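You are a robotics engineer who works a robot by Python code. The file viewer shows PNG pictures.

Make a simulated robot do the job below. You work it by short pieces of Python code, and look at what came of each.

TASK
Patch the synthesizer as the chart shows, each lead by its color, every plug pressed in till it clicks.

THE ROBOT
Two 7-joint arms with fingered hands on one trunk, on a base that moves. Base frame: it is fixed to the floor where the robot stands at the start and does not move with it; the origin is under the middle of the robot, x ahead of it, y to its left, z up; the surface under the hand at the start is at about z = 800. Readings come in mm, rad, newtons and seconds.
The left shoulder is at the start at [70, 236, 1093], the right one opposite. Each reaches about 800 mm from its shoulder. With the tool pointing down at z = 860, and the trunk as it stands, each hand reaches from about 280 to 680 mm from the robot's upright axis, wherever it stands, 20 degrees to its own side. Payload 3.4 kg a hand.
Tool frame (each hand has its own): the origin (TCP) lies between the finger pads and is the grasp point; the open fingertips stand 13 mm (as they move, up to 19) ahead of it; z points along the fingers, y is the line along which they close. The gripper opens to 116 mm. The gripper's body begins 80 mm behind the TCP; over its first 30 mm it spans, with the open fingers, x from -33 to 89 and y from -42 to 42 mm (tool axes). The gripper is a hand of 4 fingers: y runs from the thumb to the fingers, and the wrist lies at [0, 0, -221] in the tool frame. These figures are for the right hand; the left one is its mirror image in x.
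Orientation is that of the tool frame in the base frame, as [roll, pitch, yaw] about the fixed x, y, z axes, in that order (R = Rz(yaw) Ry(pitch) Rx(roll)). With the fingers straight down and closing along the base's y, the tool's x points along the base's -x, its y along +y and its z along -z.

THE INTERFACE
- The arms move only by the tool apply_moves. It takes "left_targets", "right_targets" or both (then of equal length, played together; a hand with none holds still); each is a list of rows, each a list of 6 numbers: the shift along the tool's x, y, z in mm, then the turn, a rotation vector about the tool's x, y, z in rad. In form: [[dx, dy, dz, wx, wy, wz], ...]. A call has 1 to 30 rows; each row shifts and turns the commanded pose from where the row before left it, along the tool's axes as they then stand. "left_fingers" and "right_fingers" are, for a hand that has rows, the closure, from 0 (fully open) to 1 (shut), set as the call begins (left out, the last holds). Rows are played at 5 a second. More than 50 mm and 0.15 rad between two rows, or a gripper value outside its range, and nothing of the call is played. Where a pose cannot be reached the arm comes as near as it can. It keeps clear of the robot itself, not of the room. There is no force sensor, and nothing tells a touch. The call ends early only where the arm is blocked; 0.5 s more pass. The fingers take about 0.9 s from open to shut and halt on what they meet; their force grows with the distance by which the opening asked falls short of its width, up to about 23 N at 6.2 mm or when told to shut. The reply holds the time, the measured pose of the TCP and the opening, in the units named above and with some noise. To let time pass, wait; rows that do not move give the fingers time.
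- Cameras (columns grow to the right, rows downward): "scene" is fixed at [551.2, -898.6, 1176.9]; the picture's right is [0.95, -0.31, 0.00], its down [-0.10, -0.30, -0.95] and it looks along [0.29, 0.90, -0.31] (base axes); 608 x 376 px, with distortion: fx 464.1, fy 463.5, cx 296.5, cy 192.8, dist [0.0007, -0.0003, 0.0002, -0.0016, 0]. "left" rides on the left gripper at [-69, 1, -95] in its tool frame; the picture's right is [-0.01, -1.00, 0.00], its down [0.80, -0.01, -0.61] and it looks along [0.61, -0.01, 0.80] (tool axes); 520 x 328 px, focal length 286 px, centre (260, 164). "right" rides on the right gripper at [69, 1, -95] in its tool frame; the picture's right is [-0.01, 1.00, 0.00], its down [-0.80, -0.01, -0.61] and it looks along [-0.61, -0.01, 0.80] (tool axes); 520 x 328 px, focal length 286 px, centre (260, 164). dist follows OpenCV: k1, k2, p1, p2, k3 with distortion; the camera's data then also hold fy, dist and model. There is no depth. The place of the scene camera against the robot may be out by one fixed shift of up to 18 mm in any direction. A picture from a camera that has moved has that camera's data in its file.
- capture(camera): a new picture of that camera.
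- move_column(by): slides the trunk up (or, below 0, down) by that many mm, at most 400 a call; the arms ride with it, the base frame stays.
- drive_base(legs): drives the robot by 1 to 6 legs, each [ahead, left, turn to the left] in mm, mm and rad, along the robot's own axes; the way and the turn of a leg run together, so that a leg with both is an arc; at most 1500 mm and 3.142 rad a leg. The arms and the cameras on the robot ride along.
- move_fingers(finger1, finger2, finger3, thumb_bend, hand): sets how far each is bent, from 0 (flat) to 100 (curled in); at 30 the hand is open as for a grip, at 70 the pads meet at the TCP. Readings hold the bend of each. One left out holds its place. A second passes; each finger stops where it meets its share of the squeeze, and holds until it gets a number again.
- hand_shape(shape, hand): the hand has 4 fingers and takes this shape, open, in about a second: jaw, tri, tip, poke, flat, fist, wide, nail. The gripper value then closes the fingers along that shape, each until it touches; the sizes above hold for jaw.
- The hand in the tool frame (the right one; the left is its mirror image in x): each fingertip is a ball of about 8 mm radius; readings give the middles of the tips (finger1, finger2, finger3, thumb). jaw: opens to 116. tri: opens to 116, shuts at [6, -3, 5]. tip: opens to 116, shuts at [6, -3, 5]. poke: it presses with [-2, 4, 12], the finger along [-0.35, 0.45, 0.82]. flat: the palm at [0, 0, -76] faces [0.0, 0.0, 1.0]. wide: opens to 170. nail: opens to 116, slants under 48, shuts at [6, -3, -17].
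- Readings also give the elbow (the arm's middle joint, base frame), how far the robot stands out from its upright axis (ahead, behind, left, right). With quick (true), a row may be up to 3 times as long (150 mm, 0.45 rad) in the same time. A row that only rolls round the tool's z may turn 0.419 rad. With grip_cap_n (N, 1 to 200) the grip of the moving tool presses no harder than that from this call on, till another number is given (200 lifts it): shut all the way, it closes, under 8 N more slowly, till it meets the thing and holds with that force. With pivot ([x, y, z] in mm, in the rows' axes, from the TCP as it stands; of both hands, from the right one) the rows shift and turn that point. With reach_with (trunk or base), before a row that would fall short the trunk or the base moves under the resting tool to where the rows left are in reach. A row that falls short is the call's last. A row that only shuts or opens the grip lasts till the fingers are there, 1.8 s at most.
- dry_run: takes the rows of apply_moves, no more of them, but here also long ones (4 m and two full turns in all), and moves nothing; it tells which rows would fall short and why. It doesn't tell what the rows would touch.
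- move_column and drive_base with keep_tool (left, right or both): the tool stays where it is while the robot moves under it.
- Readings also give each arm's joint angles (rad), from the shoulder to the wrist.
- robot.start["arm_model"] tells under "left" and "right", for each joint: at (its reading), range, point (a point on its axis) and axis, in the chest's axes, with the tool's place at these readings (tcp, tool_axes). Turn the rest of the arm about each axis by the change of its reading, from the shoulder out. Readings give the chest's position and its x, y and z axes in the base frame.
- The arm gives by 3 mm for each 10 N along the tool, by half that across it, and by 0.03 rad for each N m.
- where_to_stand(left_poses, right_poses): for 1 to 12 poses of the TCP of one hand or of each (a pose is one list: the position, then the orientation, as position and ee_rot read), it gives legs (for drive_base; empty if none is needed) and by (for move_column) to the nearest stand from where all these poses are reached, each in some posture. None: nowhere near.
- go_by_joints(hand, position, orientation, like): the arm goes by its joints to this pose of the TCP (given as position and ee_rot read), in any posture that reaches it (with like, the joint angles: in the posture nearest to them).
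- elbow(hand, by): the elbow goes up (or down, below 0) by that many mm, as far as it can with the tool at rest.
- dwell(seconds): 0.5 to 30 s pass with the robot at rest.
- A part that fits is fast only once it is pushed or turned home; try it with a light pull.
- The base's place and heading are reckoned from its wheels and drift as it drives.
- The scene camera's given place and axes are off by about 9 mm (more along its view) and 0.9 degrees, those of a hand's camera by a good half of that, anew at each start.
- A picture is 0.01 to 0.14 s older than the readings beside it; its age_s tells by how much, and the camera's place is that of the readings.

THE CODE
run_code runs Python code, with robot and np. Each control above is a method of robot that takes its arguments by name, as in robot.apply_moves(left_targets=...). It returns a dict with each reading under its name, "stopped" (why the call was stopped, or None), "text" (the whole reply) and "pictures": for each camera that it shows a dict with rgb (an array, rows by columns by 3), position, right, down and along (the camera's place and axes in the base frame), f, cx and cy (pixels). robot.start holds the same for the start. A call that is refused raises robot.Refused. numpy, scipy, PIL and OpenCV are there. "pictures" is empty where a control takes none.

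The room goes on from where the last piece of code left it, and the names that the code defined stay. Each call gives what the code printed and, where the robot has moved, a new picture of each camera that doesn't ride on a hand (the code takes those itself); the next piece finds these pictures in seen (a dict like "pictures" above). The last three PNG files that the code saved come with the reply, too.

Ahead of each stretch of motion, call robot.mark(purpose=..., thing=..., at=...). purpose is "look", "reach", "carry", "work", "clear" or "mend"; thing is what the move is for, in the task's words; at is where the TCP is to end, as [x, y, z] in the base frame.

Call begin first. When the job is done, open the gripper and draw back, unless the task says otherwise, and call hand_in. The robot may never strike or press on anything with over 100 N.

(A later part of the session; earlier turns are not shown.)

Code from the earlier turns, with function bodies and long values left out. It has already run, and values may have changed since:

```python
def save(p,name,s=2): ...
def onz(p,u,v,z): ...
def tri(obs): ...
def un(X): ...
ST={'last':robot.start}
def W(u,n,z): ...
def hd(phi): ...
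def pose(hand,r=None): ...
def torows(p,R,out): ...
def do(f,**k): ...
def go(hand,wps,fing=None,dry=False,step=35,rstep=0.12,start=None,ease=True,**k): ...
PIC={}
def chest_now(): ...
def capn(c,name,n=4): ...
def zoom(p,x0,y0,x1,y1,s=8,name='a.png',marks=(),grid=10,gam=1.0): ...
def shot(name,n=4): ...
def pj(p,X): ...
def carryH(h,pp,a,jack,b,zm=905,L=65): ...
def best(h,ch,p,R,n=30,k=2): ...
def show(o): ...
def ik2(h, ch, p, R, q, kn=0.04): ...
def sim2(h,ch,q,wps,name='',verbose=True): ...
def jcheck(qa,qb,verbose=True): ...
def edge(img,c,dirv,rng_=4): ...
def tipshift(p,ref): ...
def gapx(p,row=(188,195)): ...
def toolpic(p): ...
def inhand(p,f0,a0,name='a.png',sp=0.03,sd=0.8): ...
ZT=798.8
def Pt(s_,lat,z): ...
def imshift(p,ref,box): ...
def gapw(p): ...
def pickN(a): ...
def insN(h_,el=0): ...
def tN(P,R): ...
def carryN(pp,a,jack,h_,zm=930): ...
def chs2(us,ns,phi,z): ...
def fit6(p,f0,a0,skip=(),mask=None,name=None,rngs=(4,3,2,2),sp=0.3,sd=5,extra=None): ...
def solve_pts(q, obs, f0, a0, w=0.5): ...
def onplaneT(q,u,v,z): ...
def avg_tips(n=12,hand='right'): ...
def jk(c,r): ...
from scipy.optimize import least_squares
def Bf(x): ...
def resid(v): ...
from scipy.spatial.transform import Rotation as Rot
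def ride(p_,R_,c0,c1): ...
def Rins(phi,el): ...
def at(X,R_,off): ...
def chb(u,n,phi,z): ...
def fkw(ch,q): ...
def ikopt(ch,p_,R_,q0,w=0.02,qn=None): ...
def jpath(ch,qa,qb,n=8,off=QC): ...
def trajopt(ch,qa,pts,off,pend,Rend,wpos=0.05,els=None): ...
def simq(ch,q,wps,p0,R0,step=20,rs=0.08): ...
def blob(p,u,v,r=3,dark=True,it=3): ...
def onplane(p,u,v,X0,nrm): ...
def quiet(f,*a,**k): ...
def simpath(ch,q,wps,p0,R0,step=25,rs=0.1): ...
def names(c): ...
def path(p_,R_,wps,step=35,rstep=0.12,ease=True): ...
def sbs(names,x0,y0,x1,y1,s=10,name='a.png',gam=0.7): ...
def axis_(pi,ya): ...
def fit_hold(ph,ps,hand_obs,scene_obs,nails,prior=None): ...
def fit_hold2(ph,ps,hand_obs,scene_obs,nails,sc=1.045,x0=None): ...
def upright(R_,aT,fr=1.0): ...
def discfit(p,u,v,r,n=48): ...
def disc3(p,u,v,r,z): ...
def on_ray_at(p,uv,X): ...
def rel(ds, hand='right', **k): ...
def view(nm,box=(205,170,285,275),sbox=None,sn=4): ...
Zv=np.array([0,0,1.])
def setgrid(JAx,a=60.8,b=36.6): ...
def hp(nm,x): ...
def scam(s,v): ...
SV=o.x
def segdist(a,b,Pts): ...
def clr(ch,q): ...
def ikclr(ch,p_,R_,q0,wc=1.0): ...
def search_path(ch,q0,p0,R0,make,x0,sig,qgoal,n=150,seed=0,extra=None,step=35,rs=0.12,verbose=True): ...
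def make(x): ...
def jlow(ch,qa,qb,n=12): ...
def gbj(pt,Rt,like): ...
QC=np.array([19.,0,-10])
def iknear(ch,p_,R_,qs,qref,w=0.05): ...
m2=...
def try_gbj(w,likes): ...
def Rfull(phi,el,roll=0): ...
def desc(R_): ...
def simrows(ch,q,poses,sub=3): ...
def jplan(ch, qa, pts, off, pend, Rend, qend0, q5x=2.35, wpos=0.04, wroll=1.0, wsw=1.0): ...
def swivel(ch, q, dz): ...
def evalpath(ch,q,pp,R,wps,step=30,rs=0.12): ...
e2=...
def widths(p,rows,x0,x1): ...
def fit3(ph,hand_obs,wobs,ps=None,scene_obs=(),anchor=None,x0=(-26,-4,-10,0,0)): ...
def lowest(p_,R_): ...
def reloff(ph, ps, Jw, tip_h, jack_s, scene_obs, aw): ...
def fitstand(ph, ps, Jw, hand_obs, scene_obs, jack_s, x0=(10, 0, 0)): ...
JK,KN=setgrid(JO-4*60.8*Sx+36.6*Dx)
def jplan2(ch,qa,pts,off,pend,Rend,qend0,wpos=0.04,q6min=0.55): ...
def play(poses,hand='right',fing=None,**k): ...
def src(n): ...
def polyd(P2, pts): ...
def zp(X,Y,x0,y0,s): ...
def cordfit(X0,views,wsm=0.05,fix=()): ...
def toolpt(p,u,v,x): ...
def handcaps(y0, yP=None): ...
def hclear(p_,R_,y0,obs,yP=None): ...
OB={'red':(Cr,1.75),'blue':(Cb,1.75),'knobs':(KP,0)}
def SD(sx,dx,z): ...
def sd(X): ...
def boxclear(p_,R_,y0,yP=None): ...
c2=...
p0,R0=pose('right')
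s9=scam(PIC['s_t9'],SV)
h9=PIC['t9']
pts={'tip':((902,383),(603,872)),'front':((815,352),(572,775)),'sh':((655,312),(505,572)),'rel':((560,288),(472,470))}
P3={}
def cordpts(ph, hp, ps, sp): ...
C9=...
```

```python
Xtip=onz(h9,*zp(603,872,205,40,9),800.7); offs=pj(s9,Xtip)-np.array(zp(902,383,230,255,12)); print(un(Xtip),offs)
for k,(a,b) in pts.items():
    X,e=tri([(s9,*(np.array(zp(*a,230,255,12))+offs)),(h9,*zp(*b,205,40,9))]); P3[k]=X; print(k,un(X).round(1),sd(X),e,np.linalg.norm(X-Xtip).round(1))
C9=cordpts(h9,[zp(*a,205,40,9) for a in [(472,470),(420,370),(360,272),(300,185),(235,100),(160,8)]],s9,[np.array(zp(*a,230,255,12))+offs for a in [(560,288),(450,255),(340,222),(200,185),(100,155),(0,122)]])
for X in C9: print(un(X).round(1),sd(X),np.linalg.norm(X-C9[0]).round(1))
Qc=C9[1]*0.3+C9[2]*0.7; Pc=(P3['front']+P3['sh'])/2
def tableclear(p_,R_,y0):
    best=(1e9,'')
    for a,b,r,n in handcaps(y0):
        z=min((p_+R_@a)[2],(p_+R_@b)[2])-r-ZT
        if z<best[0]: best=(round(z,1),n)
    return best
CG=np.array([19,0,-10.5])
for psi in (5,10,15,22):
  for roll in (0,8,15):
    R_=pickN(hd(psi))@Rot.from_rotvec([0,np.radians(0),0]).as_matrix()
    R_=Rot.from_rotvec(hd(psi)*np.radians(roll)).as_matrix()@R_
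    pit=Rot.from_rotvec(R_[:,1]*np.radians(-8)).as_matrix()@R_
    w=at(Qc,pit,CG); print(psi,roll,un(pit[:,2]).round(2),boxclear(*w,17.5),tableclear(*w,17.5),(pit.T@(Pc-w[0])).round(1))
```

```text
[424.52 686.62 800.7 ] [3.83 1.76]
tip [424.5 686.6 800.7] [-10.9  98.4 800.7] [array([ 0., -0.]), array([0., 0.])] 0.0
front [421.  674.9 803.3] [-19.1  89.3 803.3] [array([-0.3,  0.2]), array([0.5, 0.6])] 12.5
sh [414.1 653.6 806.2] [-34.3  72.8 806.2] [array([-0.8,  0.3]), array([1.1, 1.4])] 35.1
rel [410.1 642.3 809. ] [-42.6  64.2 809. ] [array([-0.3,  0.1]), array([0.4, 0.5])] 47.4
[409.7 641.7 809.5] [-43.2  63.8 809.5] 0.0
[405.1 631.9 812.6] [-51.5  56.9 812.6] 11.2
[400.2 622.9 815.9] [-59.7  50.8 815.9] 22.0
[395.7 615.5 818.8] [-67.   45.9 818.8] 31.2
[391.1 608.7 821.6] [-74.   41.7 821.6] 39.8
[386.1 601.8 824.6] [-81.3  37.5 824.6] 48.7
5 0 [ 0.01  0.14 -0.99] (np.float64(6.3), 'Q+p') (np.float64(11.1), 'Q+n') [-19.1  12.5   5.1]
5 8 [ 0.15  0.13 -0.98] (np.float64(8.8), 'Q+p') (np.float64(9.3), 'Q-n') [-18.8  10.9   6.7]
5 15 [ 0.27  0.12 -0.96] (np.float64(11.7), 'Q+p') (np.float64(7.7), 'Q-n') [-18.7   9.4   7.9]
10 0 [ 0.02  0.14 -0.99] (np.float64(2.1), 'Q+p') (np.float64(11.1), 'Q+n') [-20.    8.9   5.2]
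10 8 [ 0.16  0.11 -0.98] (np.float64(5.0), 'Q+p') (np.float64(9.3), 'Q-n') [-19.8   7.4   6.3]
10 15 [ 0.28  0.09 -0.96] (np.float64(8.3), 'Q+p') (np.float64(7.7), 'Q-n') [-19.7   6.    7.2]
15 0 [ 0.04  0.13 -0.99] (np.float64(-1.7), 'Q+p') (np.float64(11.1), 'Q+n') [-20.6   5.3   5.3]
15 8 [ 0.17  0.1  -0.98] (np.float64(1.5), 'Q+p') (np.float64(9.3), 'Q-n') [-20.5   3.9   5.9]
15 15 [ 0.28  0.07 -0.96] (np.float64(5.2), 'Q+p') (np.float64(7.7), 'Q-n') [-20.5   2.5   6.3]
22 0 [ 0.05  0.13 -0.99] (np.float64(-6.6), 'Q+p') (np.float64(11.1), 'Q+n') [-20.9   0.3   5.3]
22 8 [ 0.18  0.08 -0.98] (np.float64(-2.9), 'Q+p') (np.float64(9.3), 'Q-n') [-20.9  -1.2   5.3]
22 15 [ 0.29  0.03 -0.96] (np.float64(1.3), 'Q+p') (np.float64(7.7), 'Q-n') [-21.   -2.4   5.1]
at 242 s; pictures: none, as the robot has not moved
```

```python
def pickR(psi,roll,pitch):
    R_=Rot.from_rotvec(hd(psi)*np.radians(roll)).as_matrix()@pickN(hd(psi))
    return Rot.from_rotvec(R_[:,1]*np.radians(pitch)).as_matrix()@R_
Rg=pickR(10,13,4); wg=at(Qc,Rg,CG)
print(un(Rg[:,2]).round(2),boxclear(*wg,17.5),tableclear(*wg,17.5),(Rg.T@(Pc-wg[0])).round(1))
ch=chest_now(); q=np.array(ST['last']['right_joint angles']); p0,R0=pose('right')
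DZ=110; wpre=(wg[0]-25*Rg[:,2]+DZ*Zv,Rg)
poses,Qs,e,m,dq=evalpath(ch,q,p0,R0,[wpre],step=20,rs=0.1); print(e,m.min(),Qs[-1].round(2),un(wpre[0]))
c2=(ch[0]-DZ*Zv,ch[1]); _,Q2,e2,m2,_=evalpath(c2,Qs[-1],wpre[0]-DZ*Zv,Rg,[wg]); print(e2,m2.min(),Q2[-1].round(2))
print([boxclear(wg[0]-25*Rg[:,2]+h*Zv,Rg,17.5) for h in (0,20,40)])
if m.min()>0.1 and e<0.01 and e2<0.01:
    robot.mark(purpose='reach',thing='red lead, free plug',at=[float(x) for x in wg[0]])
    r=play(poses,fing=0.84); r=do(robot.move_column,by=-DZ); print(r['stopped'],un(np.array(r['right_position'])))
capn('scene','s_t10',3); shot('t10',3); zoom(PIC['s_t10'],170,170,330,320,s=6,name='b.png'); zoom(PIC['t10'],160,40,330,250,s=5,name='a.png')
```

```text
[ 0.21 -0.11 -0.97] (np.float64(12.8), 'Q+p') (np.float64(5.6), 'P-n') [-22.5   6.4  -1.5]
1.4792974645301188e-05 0.5658565118046162 [ 0.44  0.76 -0.11  0.72 -2.16  1.4   1.44] [402.21 645.8  937.69]
Traceback (most recent call last):
  File "code197", line 9, in <module>
    c2=(ch[0]-DZ*Zv,ch[1]); _,Q2,e2,m2,_=evalpath(c2,Qs[-1],wpre[0]-DZ*Zv,Rg,[wg]); print(e2,m2.min(),Q2[-1].round(2))
                                         ~~~~~~~~^^^^^^^^^^^^^^^^^^^^^^^^^^^^^^^^^
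  File "code145", line 4, in evalpath
    m=np.minimum(Qs-LIMR[:,0],LIMR[:,1]-Qs); dq=np.abs(np.diff(Qs,axis=0)).max()
                                                ~~~~~~~~~~~~~~~~~~~~~~~~~~~~~~^^
ValueError: zero-size array to reduction operation maximum which has no identity
at 242 s; pictures: none, as the robot has not moved
```

```python
Rg=pickR(11,13,1); wg=at(Qc,Rg,CG)
print(un(Rg[:,2]).round(2),boxclear(*wg,17.5),tableclear(*wg,17.5),(Rg.T@(Pc-wg[0])).round(1))
wpre=(wg[0]-25*Rg[:,2]+DZ*Zv,Rg)
poses,Qs,e,m,dq=evalpath(ch,q,p0,R0,[wpre],step=20,rs=0.1); print(e,m.min(),Qs[-1].round(2),un(wpre[0]))
c2=(ch[0]-DZ*Zv,ch[1]); _,Q2,e2,m2,_=evalpath(c2,Qs[-1],wpre[0]-DZ*Zv,Rg,[wg],step=8); print(e2,m2.min(),Q2[-1].round(2))
print([boxclear(wg[0]-25*Rg[:,2]+h*Zv,Rg,17.5) for h in (0,20,40)])
if m.min()>0.1 and e<0.01 and e2<0.01:
    robot.mark(purpose='reach',thing='red lead, free plug',at=[float(x) for x in wg[0]])
    r=play(poses,fing=0.84); r=do(robot.move_column,by=-DZ); print(r['stopped'],un(np.array(r['right_position'])))
capn('scene','s_t10',3); shot('t10',3); zoom(PIC['s_t10'],170,170,330,320,s=6,name='b.png'); zoom(PIC['t10'],160,40,330,250,s=5,name='a.png')
```

```text
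[ 0.22 -0.06 -0.97] (np.float64(10.7), 'Q+p') (np.float64(7.5), 'P-n') [-22.1   5.7   0.5]
6.413577959684877e-06 0.5663702998054543 [ 0.34  0.78 -0.07  0.84 -2.13  1.37  1.47] [402.2  645.13 938.7 ]
0.00014715142478888323 0.6468639071397126 [ 0.4   0.73 -0.1   0.72 -2.15  1.31  1.42]
[(np.float64(24.8), 'Q+p'), (np.float64(38.9), 'Q+m'), (np.float64(48.3), 'Q+d')]
t 243.4 None [404.2 644.4 939.8] [402.2 645.1 938.7] [0.307, 0.792, -0.063, 0.874, -2.108, 1.368, 1.48]
None [402.09 644.85 830.6 ]
zoom b.png px = 170-0.5+X/6, 170-0.5+Y/6
zoom a.png px = 160-0.5+X/5, 40-0.5+Y/5
at 245 s; pictures: scene, b.png, a.png
```

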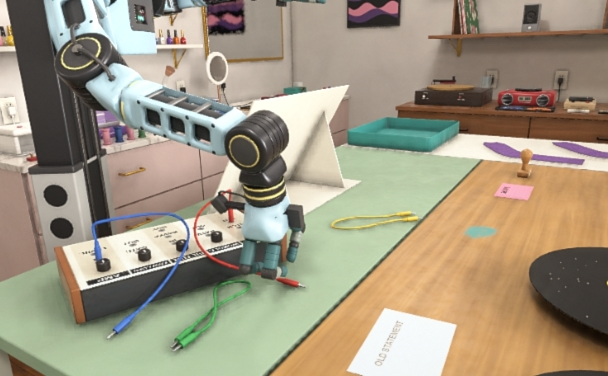

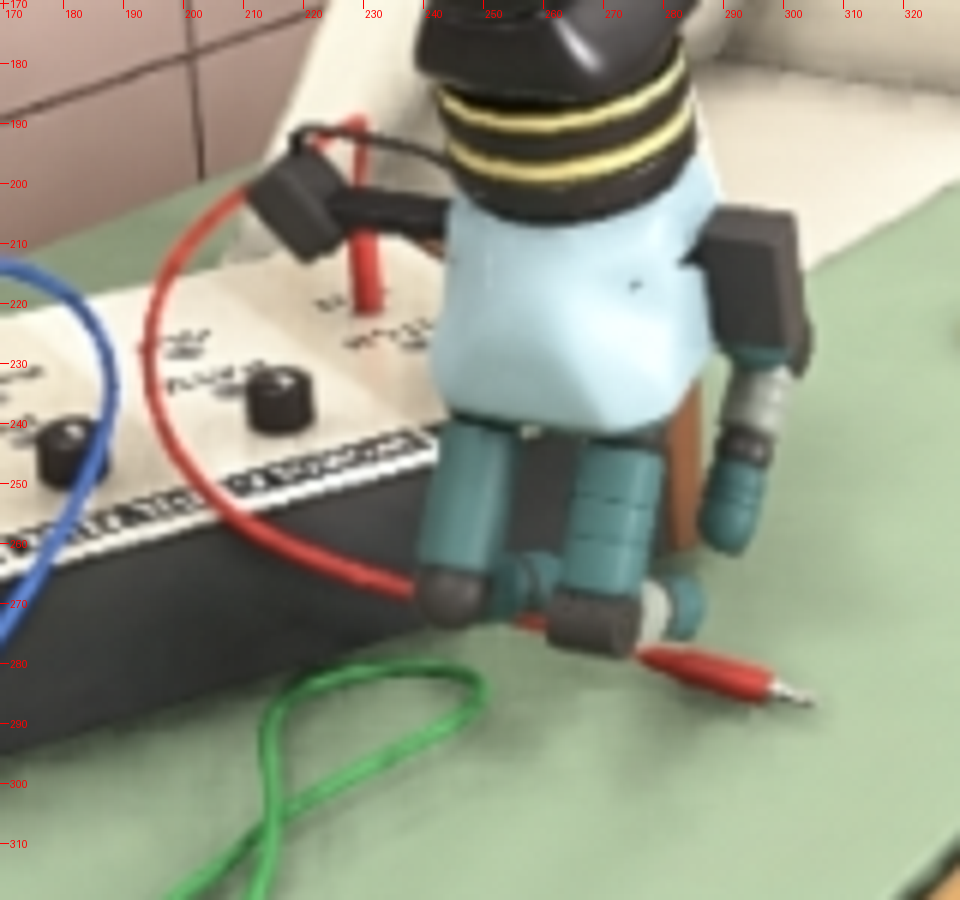

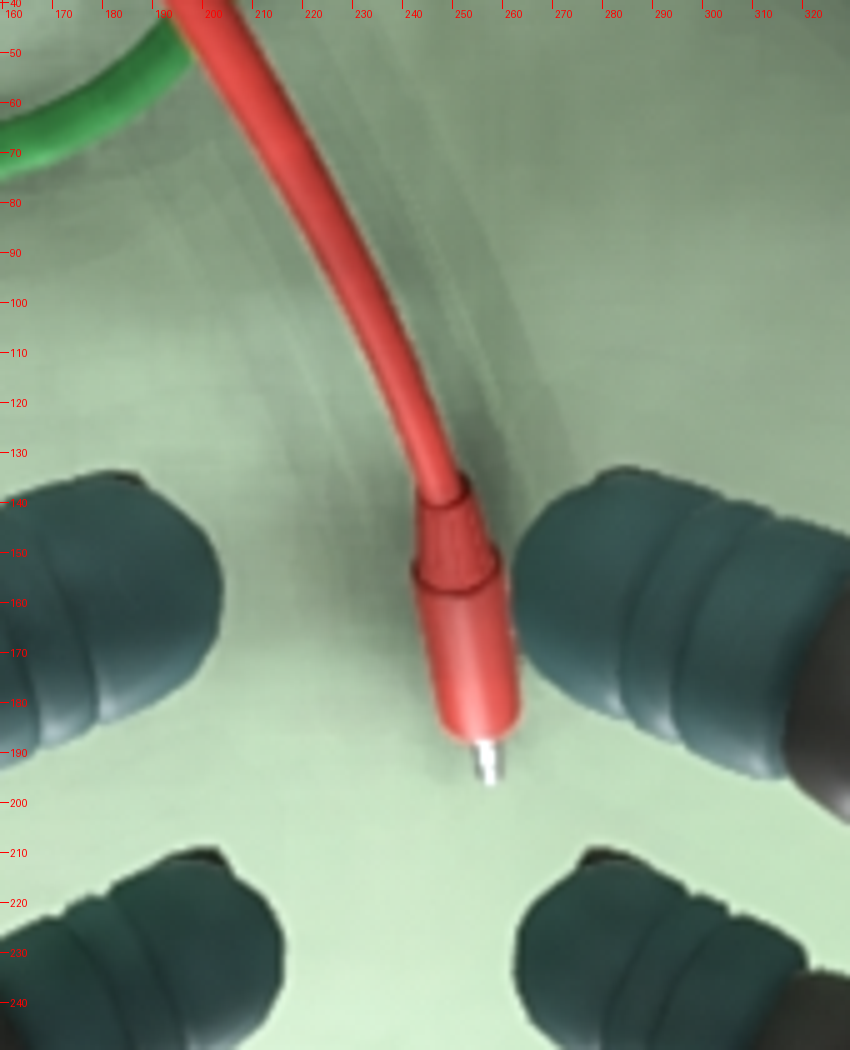

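```python
h10=PIC['t10']
o10={'tip':(488,772),'front':(479,712),'sh':(457,568),'rel':(443,488)}
for k,b in o10.items():
    X,e=tri([(h10,*zp(*b,160,40,5)),(h9,*zp(*pts[k][1],205,40,9))]); print(k,un(X).round(1),e,'pred',pj(h10,P3[k]).round(1),zp(*b,160,40,5))
Xtip=onz(h10,*zp(*o10['tip'],160,40,5),800.7); s10=scam(PIC['s_t9'],SV); offs=pj(s10,Xtip)-np.array(zp(902,383,230,255,12)); print(un(Xtip),offs)
C10=cordpts(h10,[zp(*a,160,40,5) for a in [(443,488),(412,410),(375,325),(330,232),(272,125),(203,8)]],s10,[np.array(zp(*a,230,255,12))+offs for a in [(560,288),(450,255),(340,222),(200,185),(100,155),(0,122)]])
for X in C10: print(un(X).round(1),np.linalg.norm(X-C10[0]).round(1),(Rg.T@(X-wg[0])).round(1),np.linalg.norm(X-Xtip).round(1))
# width check
for k,wpx in (('sh',(503-412)/5),('front',(521-437)/5)):
    X=onz(h10,*zp(*o10[k],160,40,5),P3[k][2]); d=(X-h10['position'])@h10['along']; print(k,d,9.5*h10['f']/wpx)
```

```text
tip [424.8 686.1 800.7] [array([-0.5,  0.7]), array([ 0.4, -0.5])] pred [256.  195.3] [257.1, 193.9]
front [420.7 673.3 804.5] [array([-0.3,  0.5]), array([ 0.3, -0.3])] pred [254.6 183.2] [255.3, 181.9]
sh [413.2 650.5 809.6] [array([-0.4,  0.6]), array([ 0.2, -0.4])] pred [249.9 155.1] [250.9, 153.1]
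rel [409.9 640.7 810.8] [array([-0.4,  0.8]), array([ 0.3, -0.5])] pred [246.8 138.8] [248.1, 137.1]
[425.07 685.51 800.7 ] [3.41 1.43]
[410.4 641.  809.4] 0.0 [ 2.1  4.3 -4.2] 47.6
[405.2 631.1 812.9] 11.8 [12.9  1.9 -8.1] 59.2
[400.  621.7 816.4] 23.1 [ 23.2  -0.5 -12.1] 70.4
[394.7 612.8 819.7] 33.9 [ 33.   -3.2 -16. ] 81.0
[389.2 604.3 823.1] 44.6 [ 42.5  -6.1 -19.9] 91.6
[383.6 596.3 826.6] 54.9 [ 51.5  -9.1 -24.1] 101.7
sh 147.77342524486315 149.0769230769231
front 164.03410506634418 161.5
at 245 s; pictures: none, as the robot has not moved
```

```python
r=go('right',[wg],step=10)
shot('t11',2); zoom(PIC['t11'],160,60,330,270,s=5,name='a.png')
r=do(robot.apply_moves,right_targets=[[0]*6],right_fingers=1.0,grip_cap_n=20); print(r['right_fingertips'],r['right_finger_gap'],r['right_bend'])
capn('scene','s_t12',2); shot('t12',2); zoom(PIC['s_t12'],170,170,330,320,s=6,name='b.png'); zoom(PIC['t12'],160,60,330,270,s=5,name='c.png')
```

```text
t 246.6 stopped None base [459.0, 373.7, -0.29] chest [460.5, 377.8, 1310.3]
right p [ 723.1 -243.2  802.9] un [408.9  644.06 802.9 ] gap 19.0 q [0.365, 0.738, -0.086, 0.752, -2.145, 1.309, 1.426] elb un [ 347.05  371.5  1129.  ]
 err [ 1.26  0.45 -1.44] [ 0.24 -0.13 -0.03]
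zoom a.png px = 160-0.5+X/5, 60-0.5+Y/5
[[19.0, 8.3, -16.9], [-19.0, 6.1, -16.6], [-19.2, -6.0, -17.3], [20.1, -5.7, -16.1]] 0.0 [75.0, 75.0, 77.0, 56.0]
zoom b.png px = 170-0.5+X/6, 170-0.5+Y/6
zoom c.png px = 160-0.5+X/5, 60-0.5+Y/5
at 248 s; pictures: scene, a.png, b.png, c.png
```

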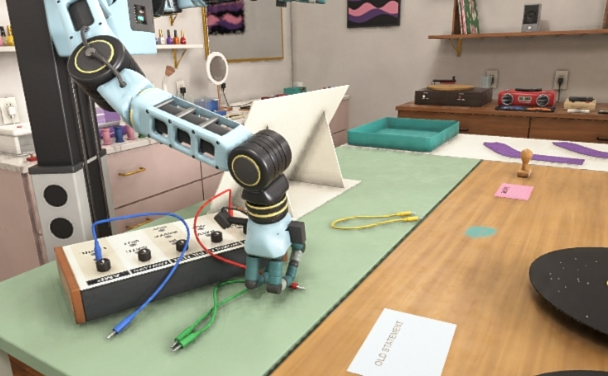

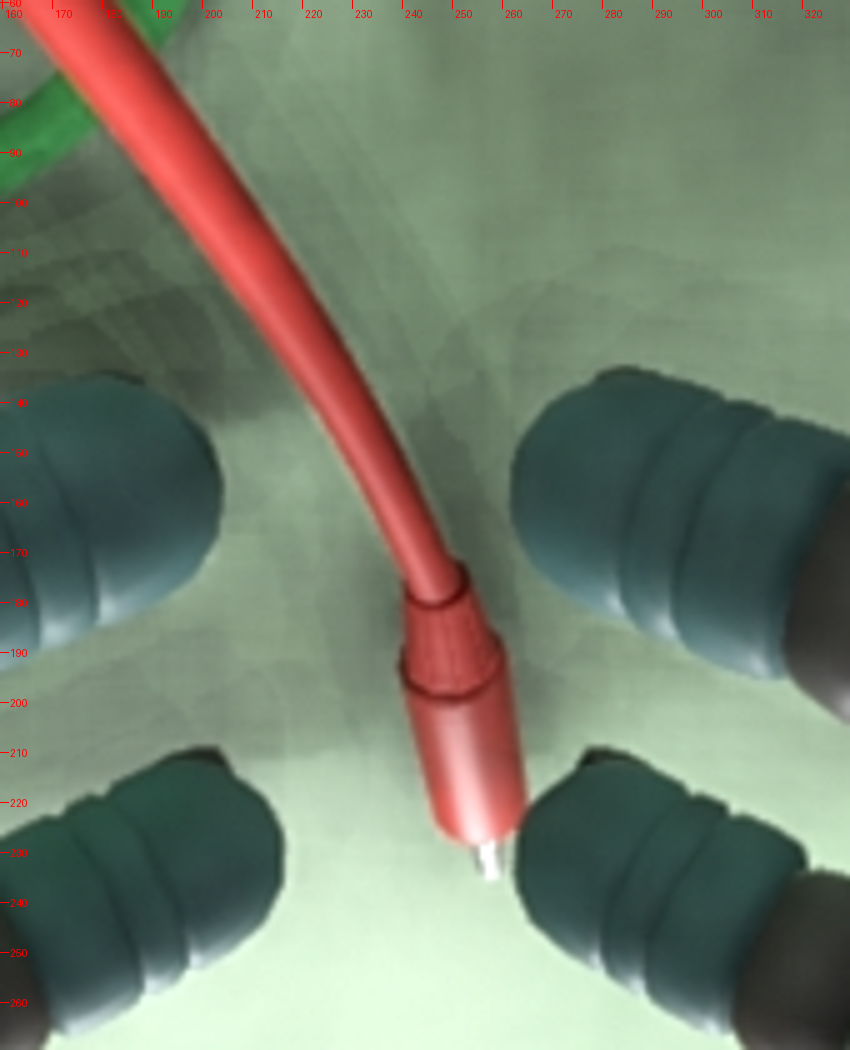

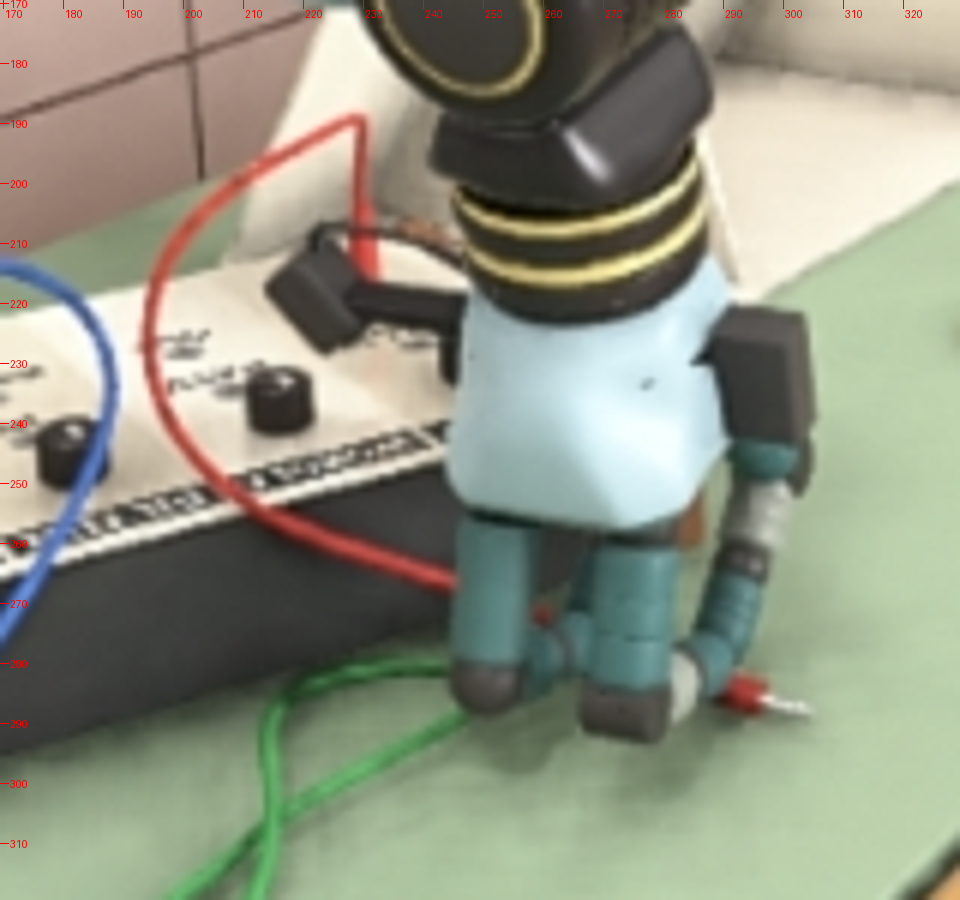

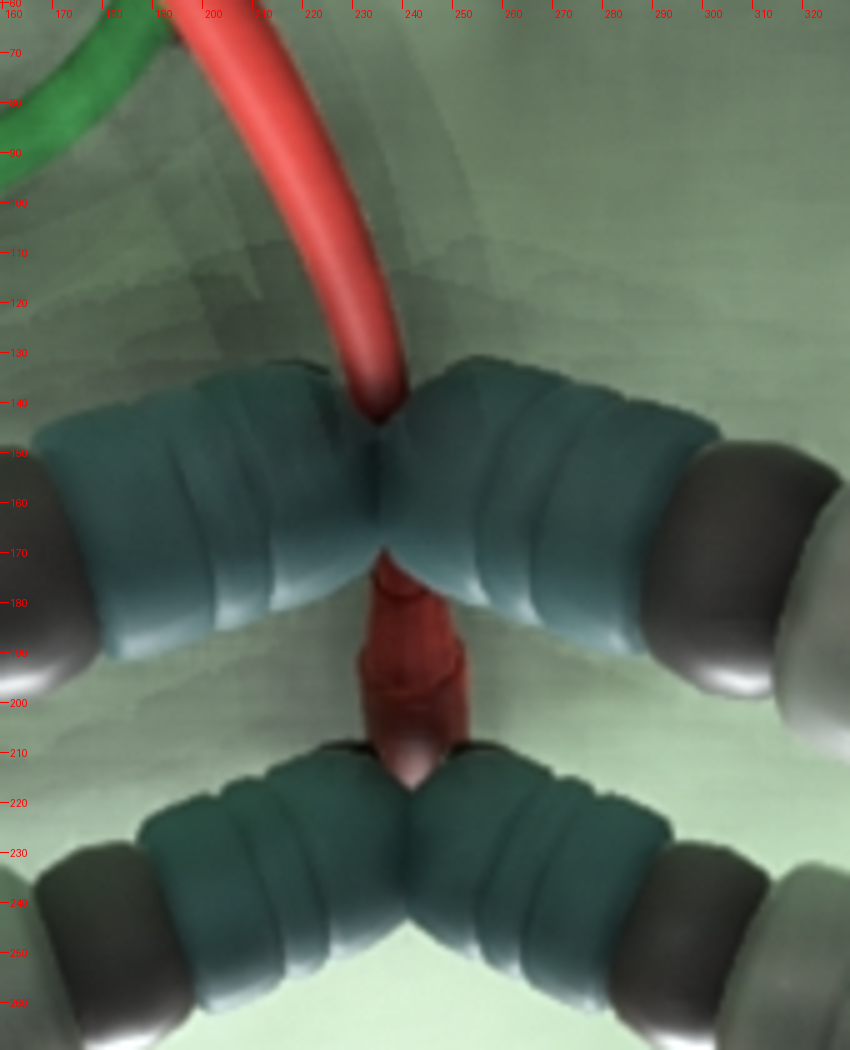

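```python
robot.mark(purpose='carry',thing='red lead, plug to FILTER IN',at=[float(x) for x in JK['fin']+75*Zv])
r=rel([6*Zv,8*Zv,10*Zv,12*Zv])
capn('scene','s_t13',2); shot('t13',2); zoom(PIC['s_t13'],170,170,330,320,s=6,name='b.png'); zoom(PIC['t13'],160,60,330,270,s=5,name='c.png')
```

```text
t 249.5 None un [408.9 642.8 839.4] tips [[19.1, 7.2, -16.0], [-19.3, 6.2, -17.3], [-19.2, -3.5, -16.7], [18.2, -5.3, -16.9]]
zoom b.png px = 170-0.5+X/6, 170-0.5+Y/6
zoom c.png px = 160-0.5+X/5, 60-0.5+Y/5
at 250 s; pictures: scene, b.png, c.png
```

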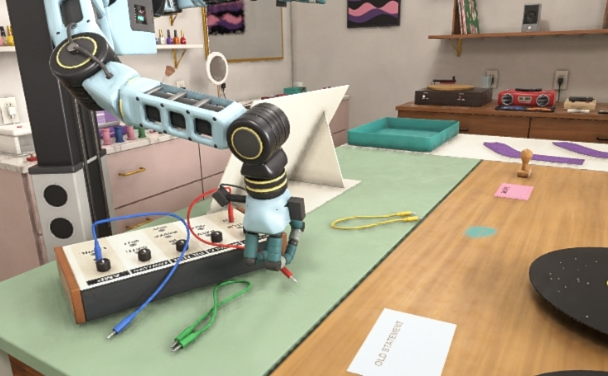

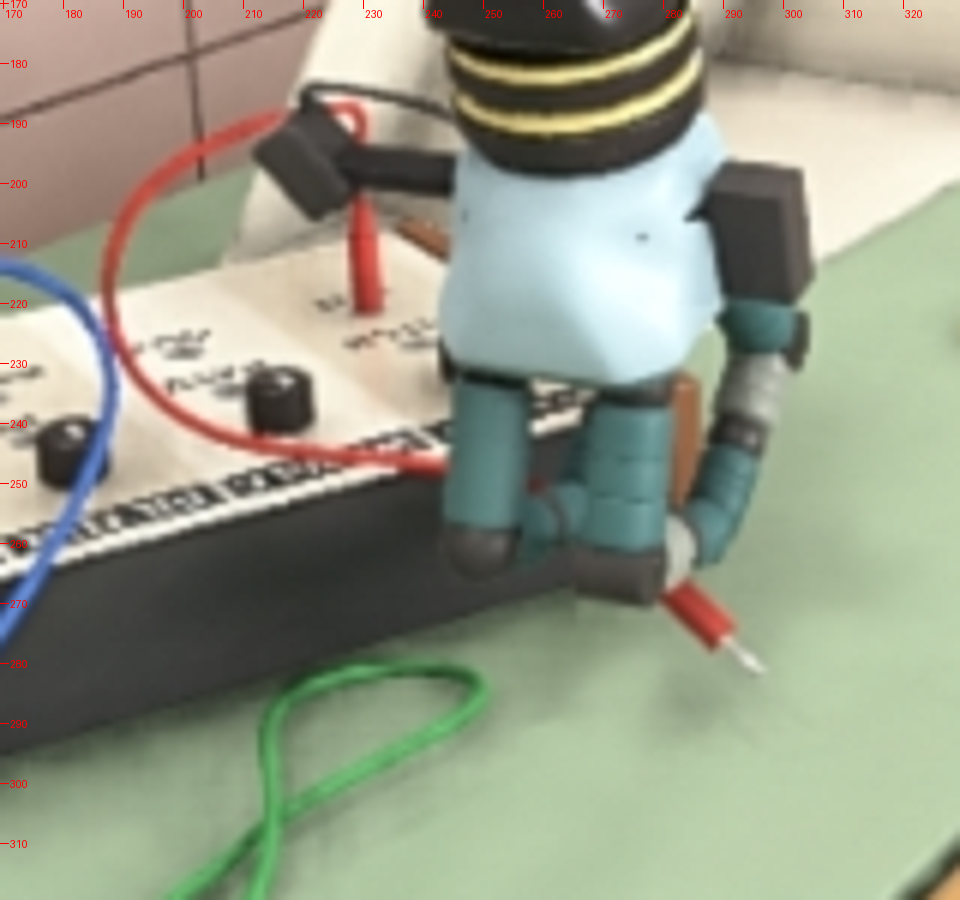

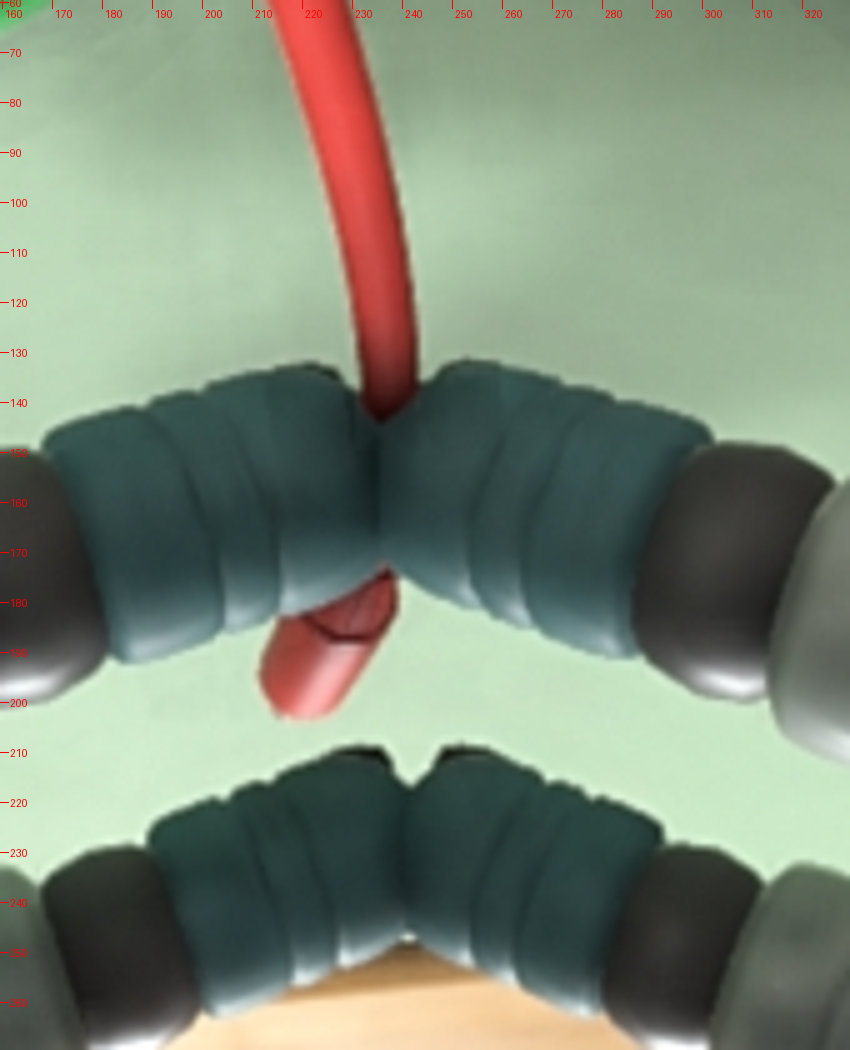

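```python
r=do(robot.move_column,by=110); print(r['stopped'],un(np.array(r['right_position'])),r['right_fingertips'],r['right_joint angles'])
ch=chest_now(); q=np.array(r['right_joint angles']); p0,R0=pose('right')
J=JK['fin']; Rend=Rins(-22,16); wend=at(J+125*Zv,Rend,QC)
qe,e,m=ikopt(ch,*wend,np.array([-0.1,0.8,-1.3,1.35,2.2,1.6,1.1])); print(qe.round(2),e,m)
Q0=p0+R0@QC; print(un(Q0))
pts_=[W(*a) for a in [(402,612,985),(402,595,1005),(400,575,1015),(395,555,1020),(390,535,1020),(383,515,1020),(375,495,1015),(366,478,1005)]]
Qp=jplan2(ch,q,pts_,QC,wend[0],wend[1],qe)
A_=JK['oout']+50*Zv
for x in Qp:
    a,b,_=fkw(ch,x); print(x.round(2),un(a+b@QC).round(0),'z',un(b[:,2]).round(2),'x',un(b[:,0]).round(2),'anchor',(b.T@(A_-a)).round(0),clr(ch,x).round(0))
capn('scene','s_t14',2); shot('t14',2); zoom(PIC['s_t14'],150,90,330,270,s=5,name='b.png')
```

```text
None [409.74 642.55 948.3 ] [[19.3, 7.5, -17.1], [-19.3, 6.2, -17.3], [-19.2, -3.5, -16.7], [18.2, -5.3, -16.9]] [0.278, 0.789, -0.026, 0.948, -2.129, 1.403, 1.52]
[-0.68  0.68 -0.41  1.78  2.06  1.4   0.66] 0.00014405057800138694 0.47248003437942054
[403.83 624.54 958.37]
[ 0.16  0.89  0.03  0.89 -1.64  1.38  1.42] [402. 612. 985.] z [ 0.55 -0.05 -0.83] x [-0.07 -1.    0.01] anchor [143.  31. 108.] [372. 337. 261.]
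[ 0.    0.93  0.06  0.82 -1.16  1.36  1.32] [ 402.  595. 1005.] z [ 0.8   0.03 -0.61] x [ 0.08 -1.    0.06] anchor [133. -40. 113.] [396. 364. 245.]
[-0.16  0.91  0.05  0.79 -0.69  1.36  1.22] [ 400.  575. 1015.] z [ 0.93  0.17 -0.34] x [ 0.23 -0.96  0.14] anchor [114. -96.  89.] [410. 377. 234.]
[-0.32  0.84  0.01  0.81 -0.25  1.34  1.11] [ 395.  555. 1020.] z [ 0.92  0.38 -0.08] x [ 0.38 -0.89  0.25] anchor [  90. -132.   53.] [422. 382. 229.]
[-0.45  0.74 -0.04  0.91  0.18  1.31  1.  ] [ 390.  535. 1020.] z [0.78 0.61 0.13] x [ 0.51 -0.75  0.41] anchor [  61. -150.   16.] [434. 373. 228.]
[-0.56  0.64 -0.1   1.08  0.58  1.28  0.89] [ 383.  515. 1020.] z [0.52 0.81 0.25] x [ 0.56 -0.55  0.62] anchor [  24. -157.  -14.] [446. 332. 230.]
[-0.66  0.54 -0.16  1.3   0.99  1.24  0.78] [ 375.  495. 1015.] z [0.18 0.96 0.23] x [ 0.48 -0.29  0.83] anchor [ -15. -151.  -29.] [457. 279. 234.]
[-0.72  0.47 -0.18  1.55  1.41  1.21  0.67] [ 366.  479. 1005.] z [-0.15  0.99  0.04] x [ 0.24 -0.    0.97] anchor [ -49. -138.  -30.] [465. 235. 217.]
[-0.77  0.43 -0.16  1.78  1.86  1.17  0.57] [359. 463. 980.] z [-0.36  0.89 -0.28] x [-0.1   0.26  0.96] anchor [ -62. -123.  -19.] [470. 215. 198.]
zoom b.png px = 150-0.5+X/5, 90-0.5+Y/5
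at 252 s; pictures: scene, b.png
```

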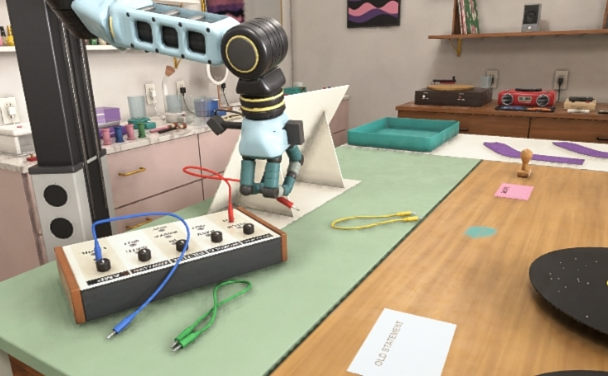

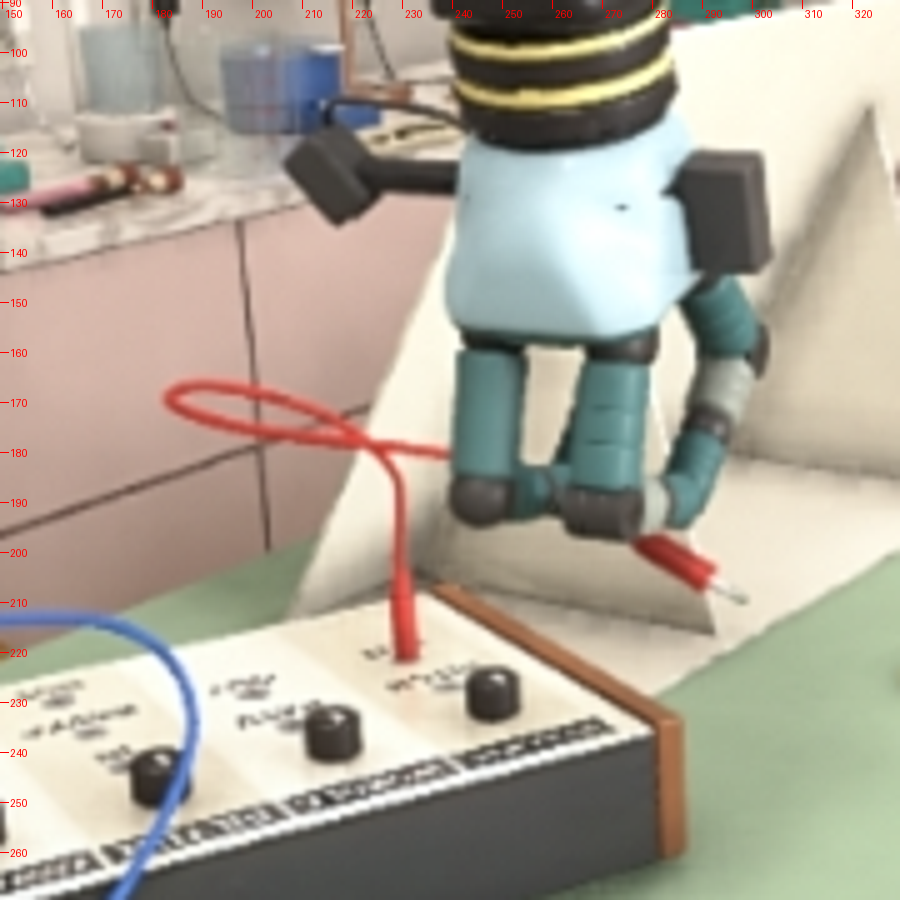

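```python
wps=[fkw(ch,x)[:2] for x in Qp[:-1]]+[wend]
poses,Qs,e,m,dq=evalpath(ch,q,p0,R0,wps,step=30,rs=0.13); print(e,m.min(),dq,len(poses)); print(Qs[::4].round(2),Qs[-1].round(2))
print(min(hclear(a,b,7,{'blue':OB['blue']})['blue'] for a,b in poses), max(np.linalg.norm(a+b@QC-A_) for a,b in poses))
lo=at(J+66*Zv,Rins(-22,20),QC); _,Q2,e2,m2,_=evalpath(ch,Qs[-1],*wend,[lo],step=15); print(e2,m2.min(),Q2[-1].round(2),hclear(*lo,7,OB,yP=17))
rows=torows(p0,R0,poses); print(robot.dry_run(right_targets=rows[:30])['text'])
```

```text
4.792361031954815e-05 0.0015994830756153045 0.3199150201877986 30
[[ 0.27  0.79  0.01  0.93 -2.08  1.41  1.5 ]
 [ 0.12  0.76  0.34  0.86 -1.72  1.5   1.37]
 [-0.01  0.64  0.63  0.79 -1.44  1.59  1.35]
 [-0.13  0.41  0.88  0.83 -1.2   1.58  1.4 ]
 [-0.19  0.1   1.06  1.   -1.01  1.47  1.53]
 [-0.19 -0.24  1.17  1.23 -0.86  1.24  1.69]
 [-0.44 -0.39  0.8   1.5  -0.24  0.76  1.54]
 [-0.63 -0.4   0.5   1.75  0.84  0.43  0.84]] [-0.64 -0.4   0.48  1.78  1.02  0.42  0.7 ]
(np.float64(11.1), 'palm') 173.63355533777278
0.00011367167290648795 0.012602233197915869 [-0.56 -0.31  0.48  1.55  1.02  0.47  0.78] {'red': (np.float64(22.8), 'Q-p'), 'blue': (np.float64(31.4), 'Q+n'), 'knobs': (np.float64(43.7), 'P+n')}
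every row is in reach
right fingertips at the last pose, as now bent (base frame): [[561.0, -130.0, 984.0], [559.0, -119.0, 948.0], [569.0, -116.0, 947.0], [573.0, -126.0, 984.0]]
at 252 s; pictures: scene
```

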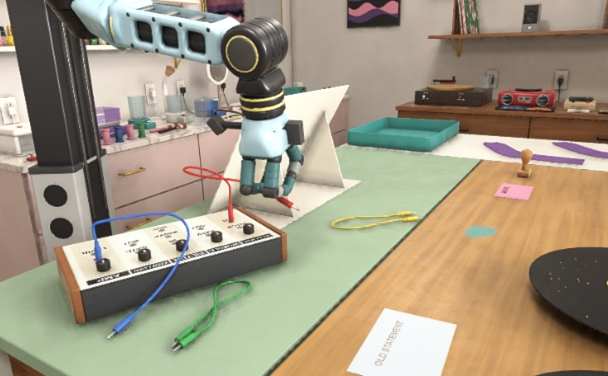

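```python
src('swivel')
print(un(np.array(ST['last']['right_elbow'])))
for dz in (40,70,100,130):
    qs=swivel(ch,q,dz); qs=qs[0] if isinstance(qs,tuple) else qs
    qe,_,_=iknear(ch,*wend,np.array([-0.1,0.8,-1.3,1.35,2.2,1.6,1.1]),np.array([-0.3,0.7,-1.0,1.5,2.1,1.5,1.0]))
    Qp2=jplan2(ch,qs,pts_,QC,wend[0],wend[1],qe)
    wps2=[fkw(ch,x)[:2] for x in Qp2[:-1]]+[wend]
    poses,Qs,e,m,dq=evalpath(ch,qs,p0,R0,wps2,step=30,rs=0.13)
    print(dz,qs.round(2),'->',Qs[-1].round(2),'e %.3f m %.2f dq %.2f n %d'%(e,m.min(),dq,len(poses)),'q6min %.2f'%Qs[:,5].min(),min(hclear(a,b,7,{'blue':OB['blue']})['blue'] for a,b in poses),np.min([clr(ch,x) for x in Qs],axis=0).round(0))
```

```text
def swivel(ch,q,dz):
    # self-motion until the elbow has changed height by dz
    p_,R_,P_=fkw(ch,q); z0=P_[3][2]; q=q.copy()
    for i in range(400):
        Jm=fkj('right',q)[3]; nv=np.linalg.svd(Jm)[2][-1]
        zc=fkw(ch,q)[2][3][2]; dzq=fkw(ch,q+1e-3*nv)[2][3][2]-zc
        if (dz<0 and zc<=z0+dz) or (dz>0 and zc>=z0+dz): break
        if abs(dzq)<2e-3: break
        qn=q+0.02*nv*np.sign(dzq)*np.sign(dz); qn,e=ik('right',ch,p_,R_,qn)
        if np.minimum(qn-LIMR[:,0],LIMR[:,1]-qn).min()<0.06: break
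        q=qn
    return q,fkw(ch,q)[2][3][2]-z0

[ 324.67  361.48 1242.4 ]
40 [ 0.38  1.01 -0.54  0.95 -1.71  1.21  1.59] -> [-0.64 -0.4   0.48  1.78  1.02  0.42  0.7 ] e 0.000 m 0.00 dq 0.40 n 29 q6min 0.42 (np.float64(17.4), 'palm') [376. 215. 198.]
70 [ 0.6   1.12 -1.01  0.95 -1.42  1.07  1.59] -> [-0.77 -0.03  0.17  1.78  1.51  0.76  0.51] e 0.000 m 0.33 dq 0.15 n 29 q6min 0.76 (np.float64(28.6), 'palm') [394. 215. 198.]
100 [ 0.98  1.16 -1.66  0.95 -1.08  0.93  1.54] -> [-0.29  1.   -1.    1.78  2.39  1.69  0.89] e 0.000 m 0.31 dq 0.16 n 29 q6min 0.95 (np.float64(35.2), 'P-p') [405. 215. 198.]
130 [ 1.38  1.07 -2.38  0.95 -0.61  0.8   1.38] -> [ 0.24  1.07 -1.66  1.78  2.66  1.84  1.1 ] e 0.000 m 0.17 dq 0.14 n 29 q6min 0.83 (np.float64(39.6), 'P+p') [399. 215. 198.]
at 252 s; pictures: none, as the robot has not moved
```

```python
r=do(robot.elbow,hand='right',by=92); print(r['stopped'],r['right_joint angles'],un(np.array(r['right_position'])))
ch=chest_now(); q=np.array(r['right_joint angles']); p0,R0=pose('right')
Qp2=jplan2(ch,q,pts_,QC,wend[0],wend[1],qe)
wps2=[fkw(ch,x)[:2] for x in Qp2[:-1]]+[wend]
poses,Qs,e,m,dq=evalpath(ch,q,p0,R0,wps2,step=30,rs=0.13)
cb=min(hclear(a,b,7,{'blue':OB['blue']})['blue'] for a,b in poses)
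print(Qs[-1].round(2),'e %.3f m %.2f dq %.2f n %d'%(e,m.min(),dq,len(poses)),'q6min %.2f'%Qs[:,5].min(),cb)
if e<0.01 and m.min()>0.15 and cb[0]>10:
    r=play(poses); print(r['right_fingertips'])
capn('scene','s_t15',3); shot('t15',3); zoom(PIC['s_t15'],80,90,260,270,s=5,name='b.png'); save(PIC['t15'],'a.png',2)
```

```text
None [0.798, 1.155, -1.354, 0.948, -1.243, 0.99, 1.571] [409.29 641.68 949.9 ]
[-0.57  0.83 -0.61  1.77  2.19  1.53  0.75] e 0.000 m 0.48 dq 0.15 n 29 q6min 1.00 (np.float64(37.1), 'P-p')
t 260.0 None [356.8 467.9 959.6] [357.2 467.  959.5] [-0.504, 0.897, -0.709, 1.784, 2.253, 1.583, 0.784]
[[19.3, 7.5, -17.1], [-19.3, 6.2, -17.3], [-19.2, -3.5, -16.7], [19.0, -4.4, -16.8]]
zoom b.png px = 80-0.5+X/5, 90-0.5+Y/5
at 260 s; pictures: scene, b.png, a.png
```

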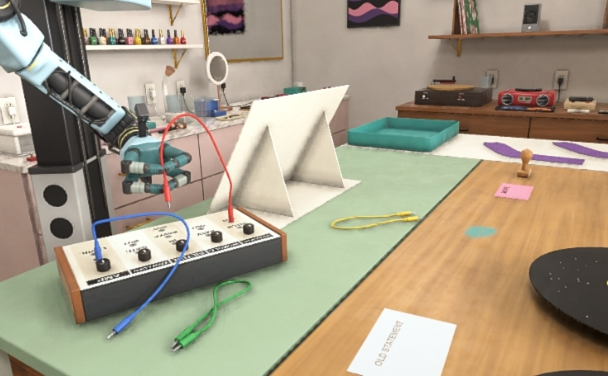

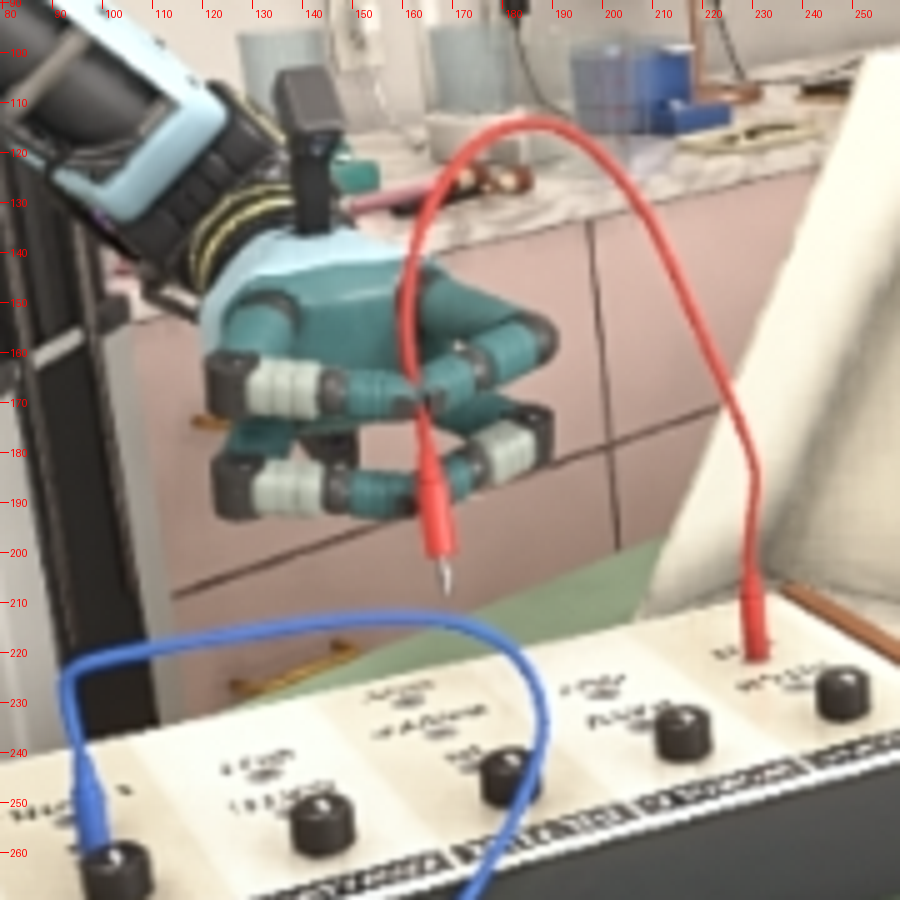

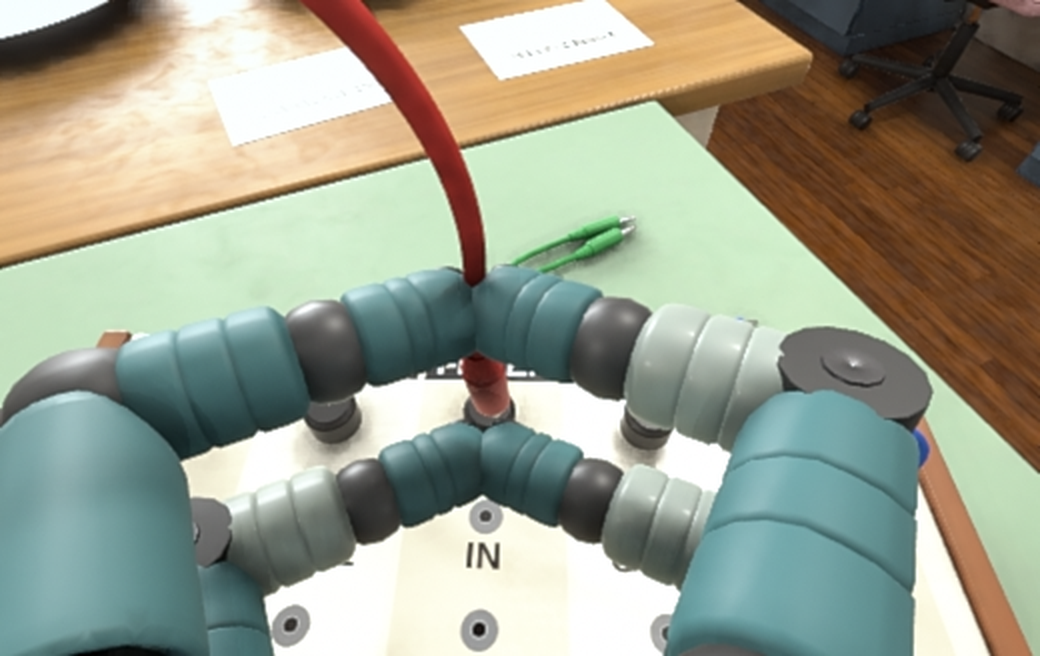

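```python
r=do(robot.move_fingers,hand='right',finger2=58,finger3=58); print(r['t'],r['right_fingertips'])
p0,R0=pose('right')
r=rel([-7*Zv,-8*Zv,-7*Zv])
capn('scene','s_t16',4); shot('t16',4); zoom(PIC['s_t16'],140,165,200,255,s=11,name='b.png',grid=5); zoom(PIC['t16'],205,160,285,275,s=9,name='a.png',grid=5)
```

```text
261.5 [[19.3, 7.5, -17.1], [-19.5, 13.0, -5.3], [-19.1, -14.6, -5.0], [19.0, -4.4, -16.8]]
t 262.8 None un [356.2 467.9 939.2] tips [[19.3, 7.5, -17.1], [-19.3, 26.3, 4.4], [-19.5, -27.2, 4.2], [19.0, -4.4, -16.8]]
zoom b.png px = 140-0.5+X/11, 165-0.5+Y/11
zoom a.png px = 205-0.5+X/9, 160-0.5+Y/9
at 263 s; pictures: scene, b.png, a.png
```

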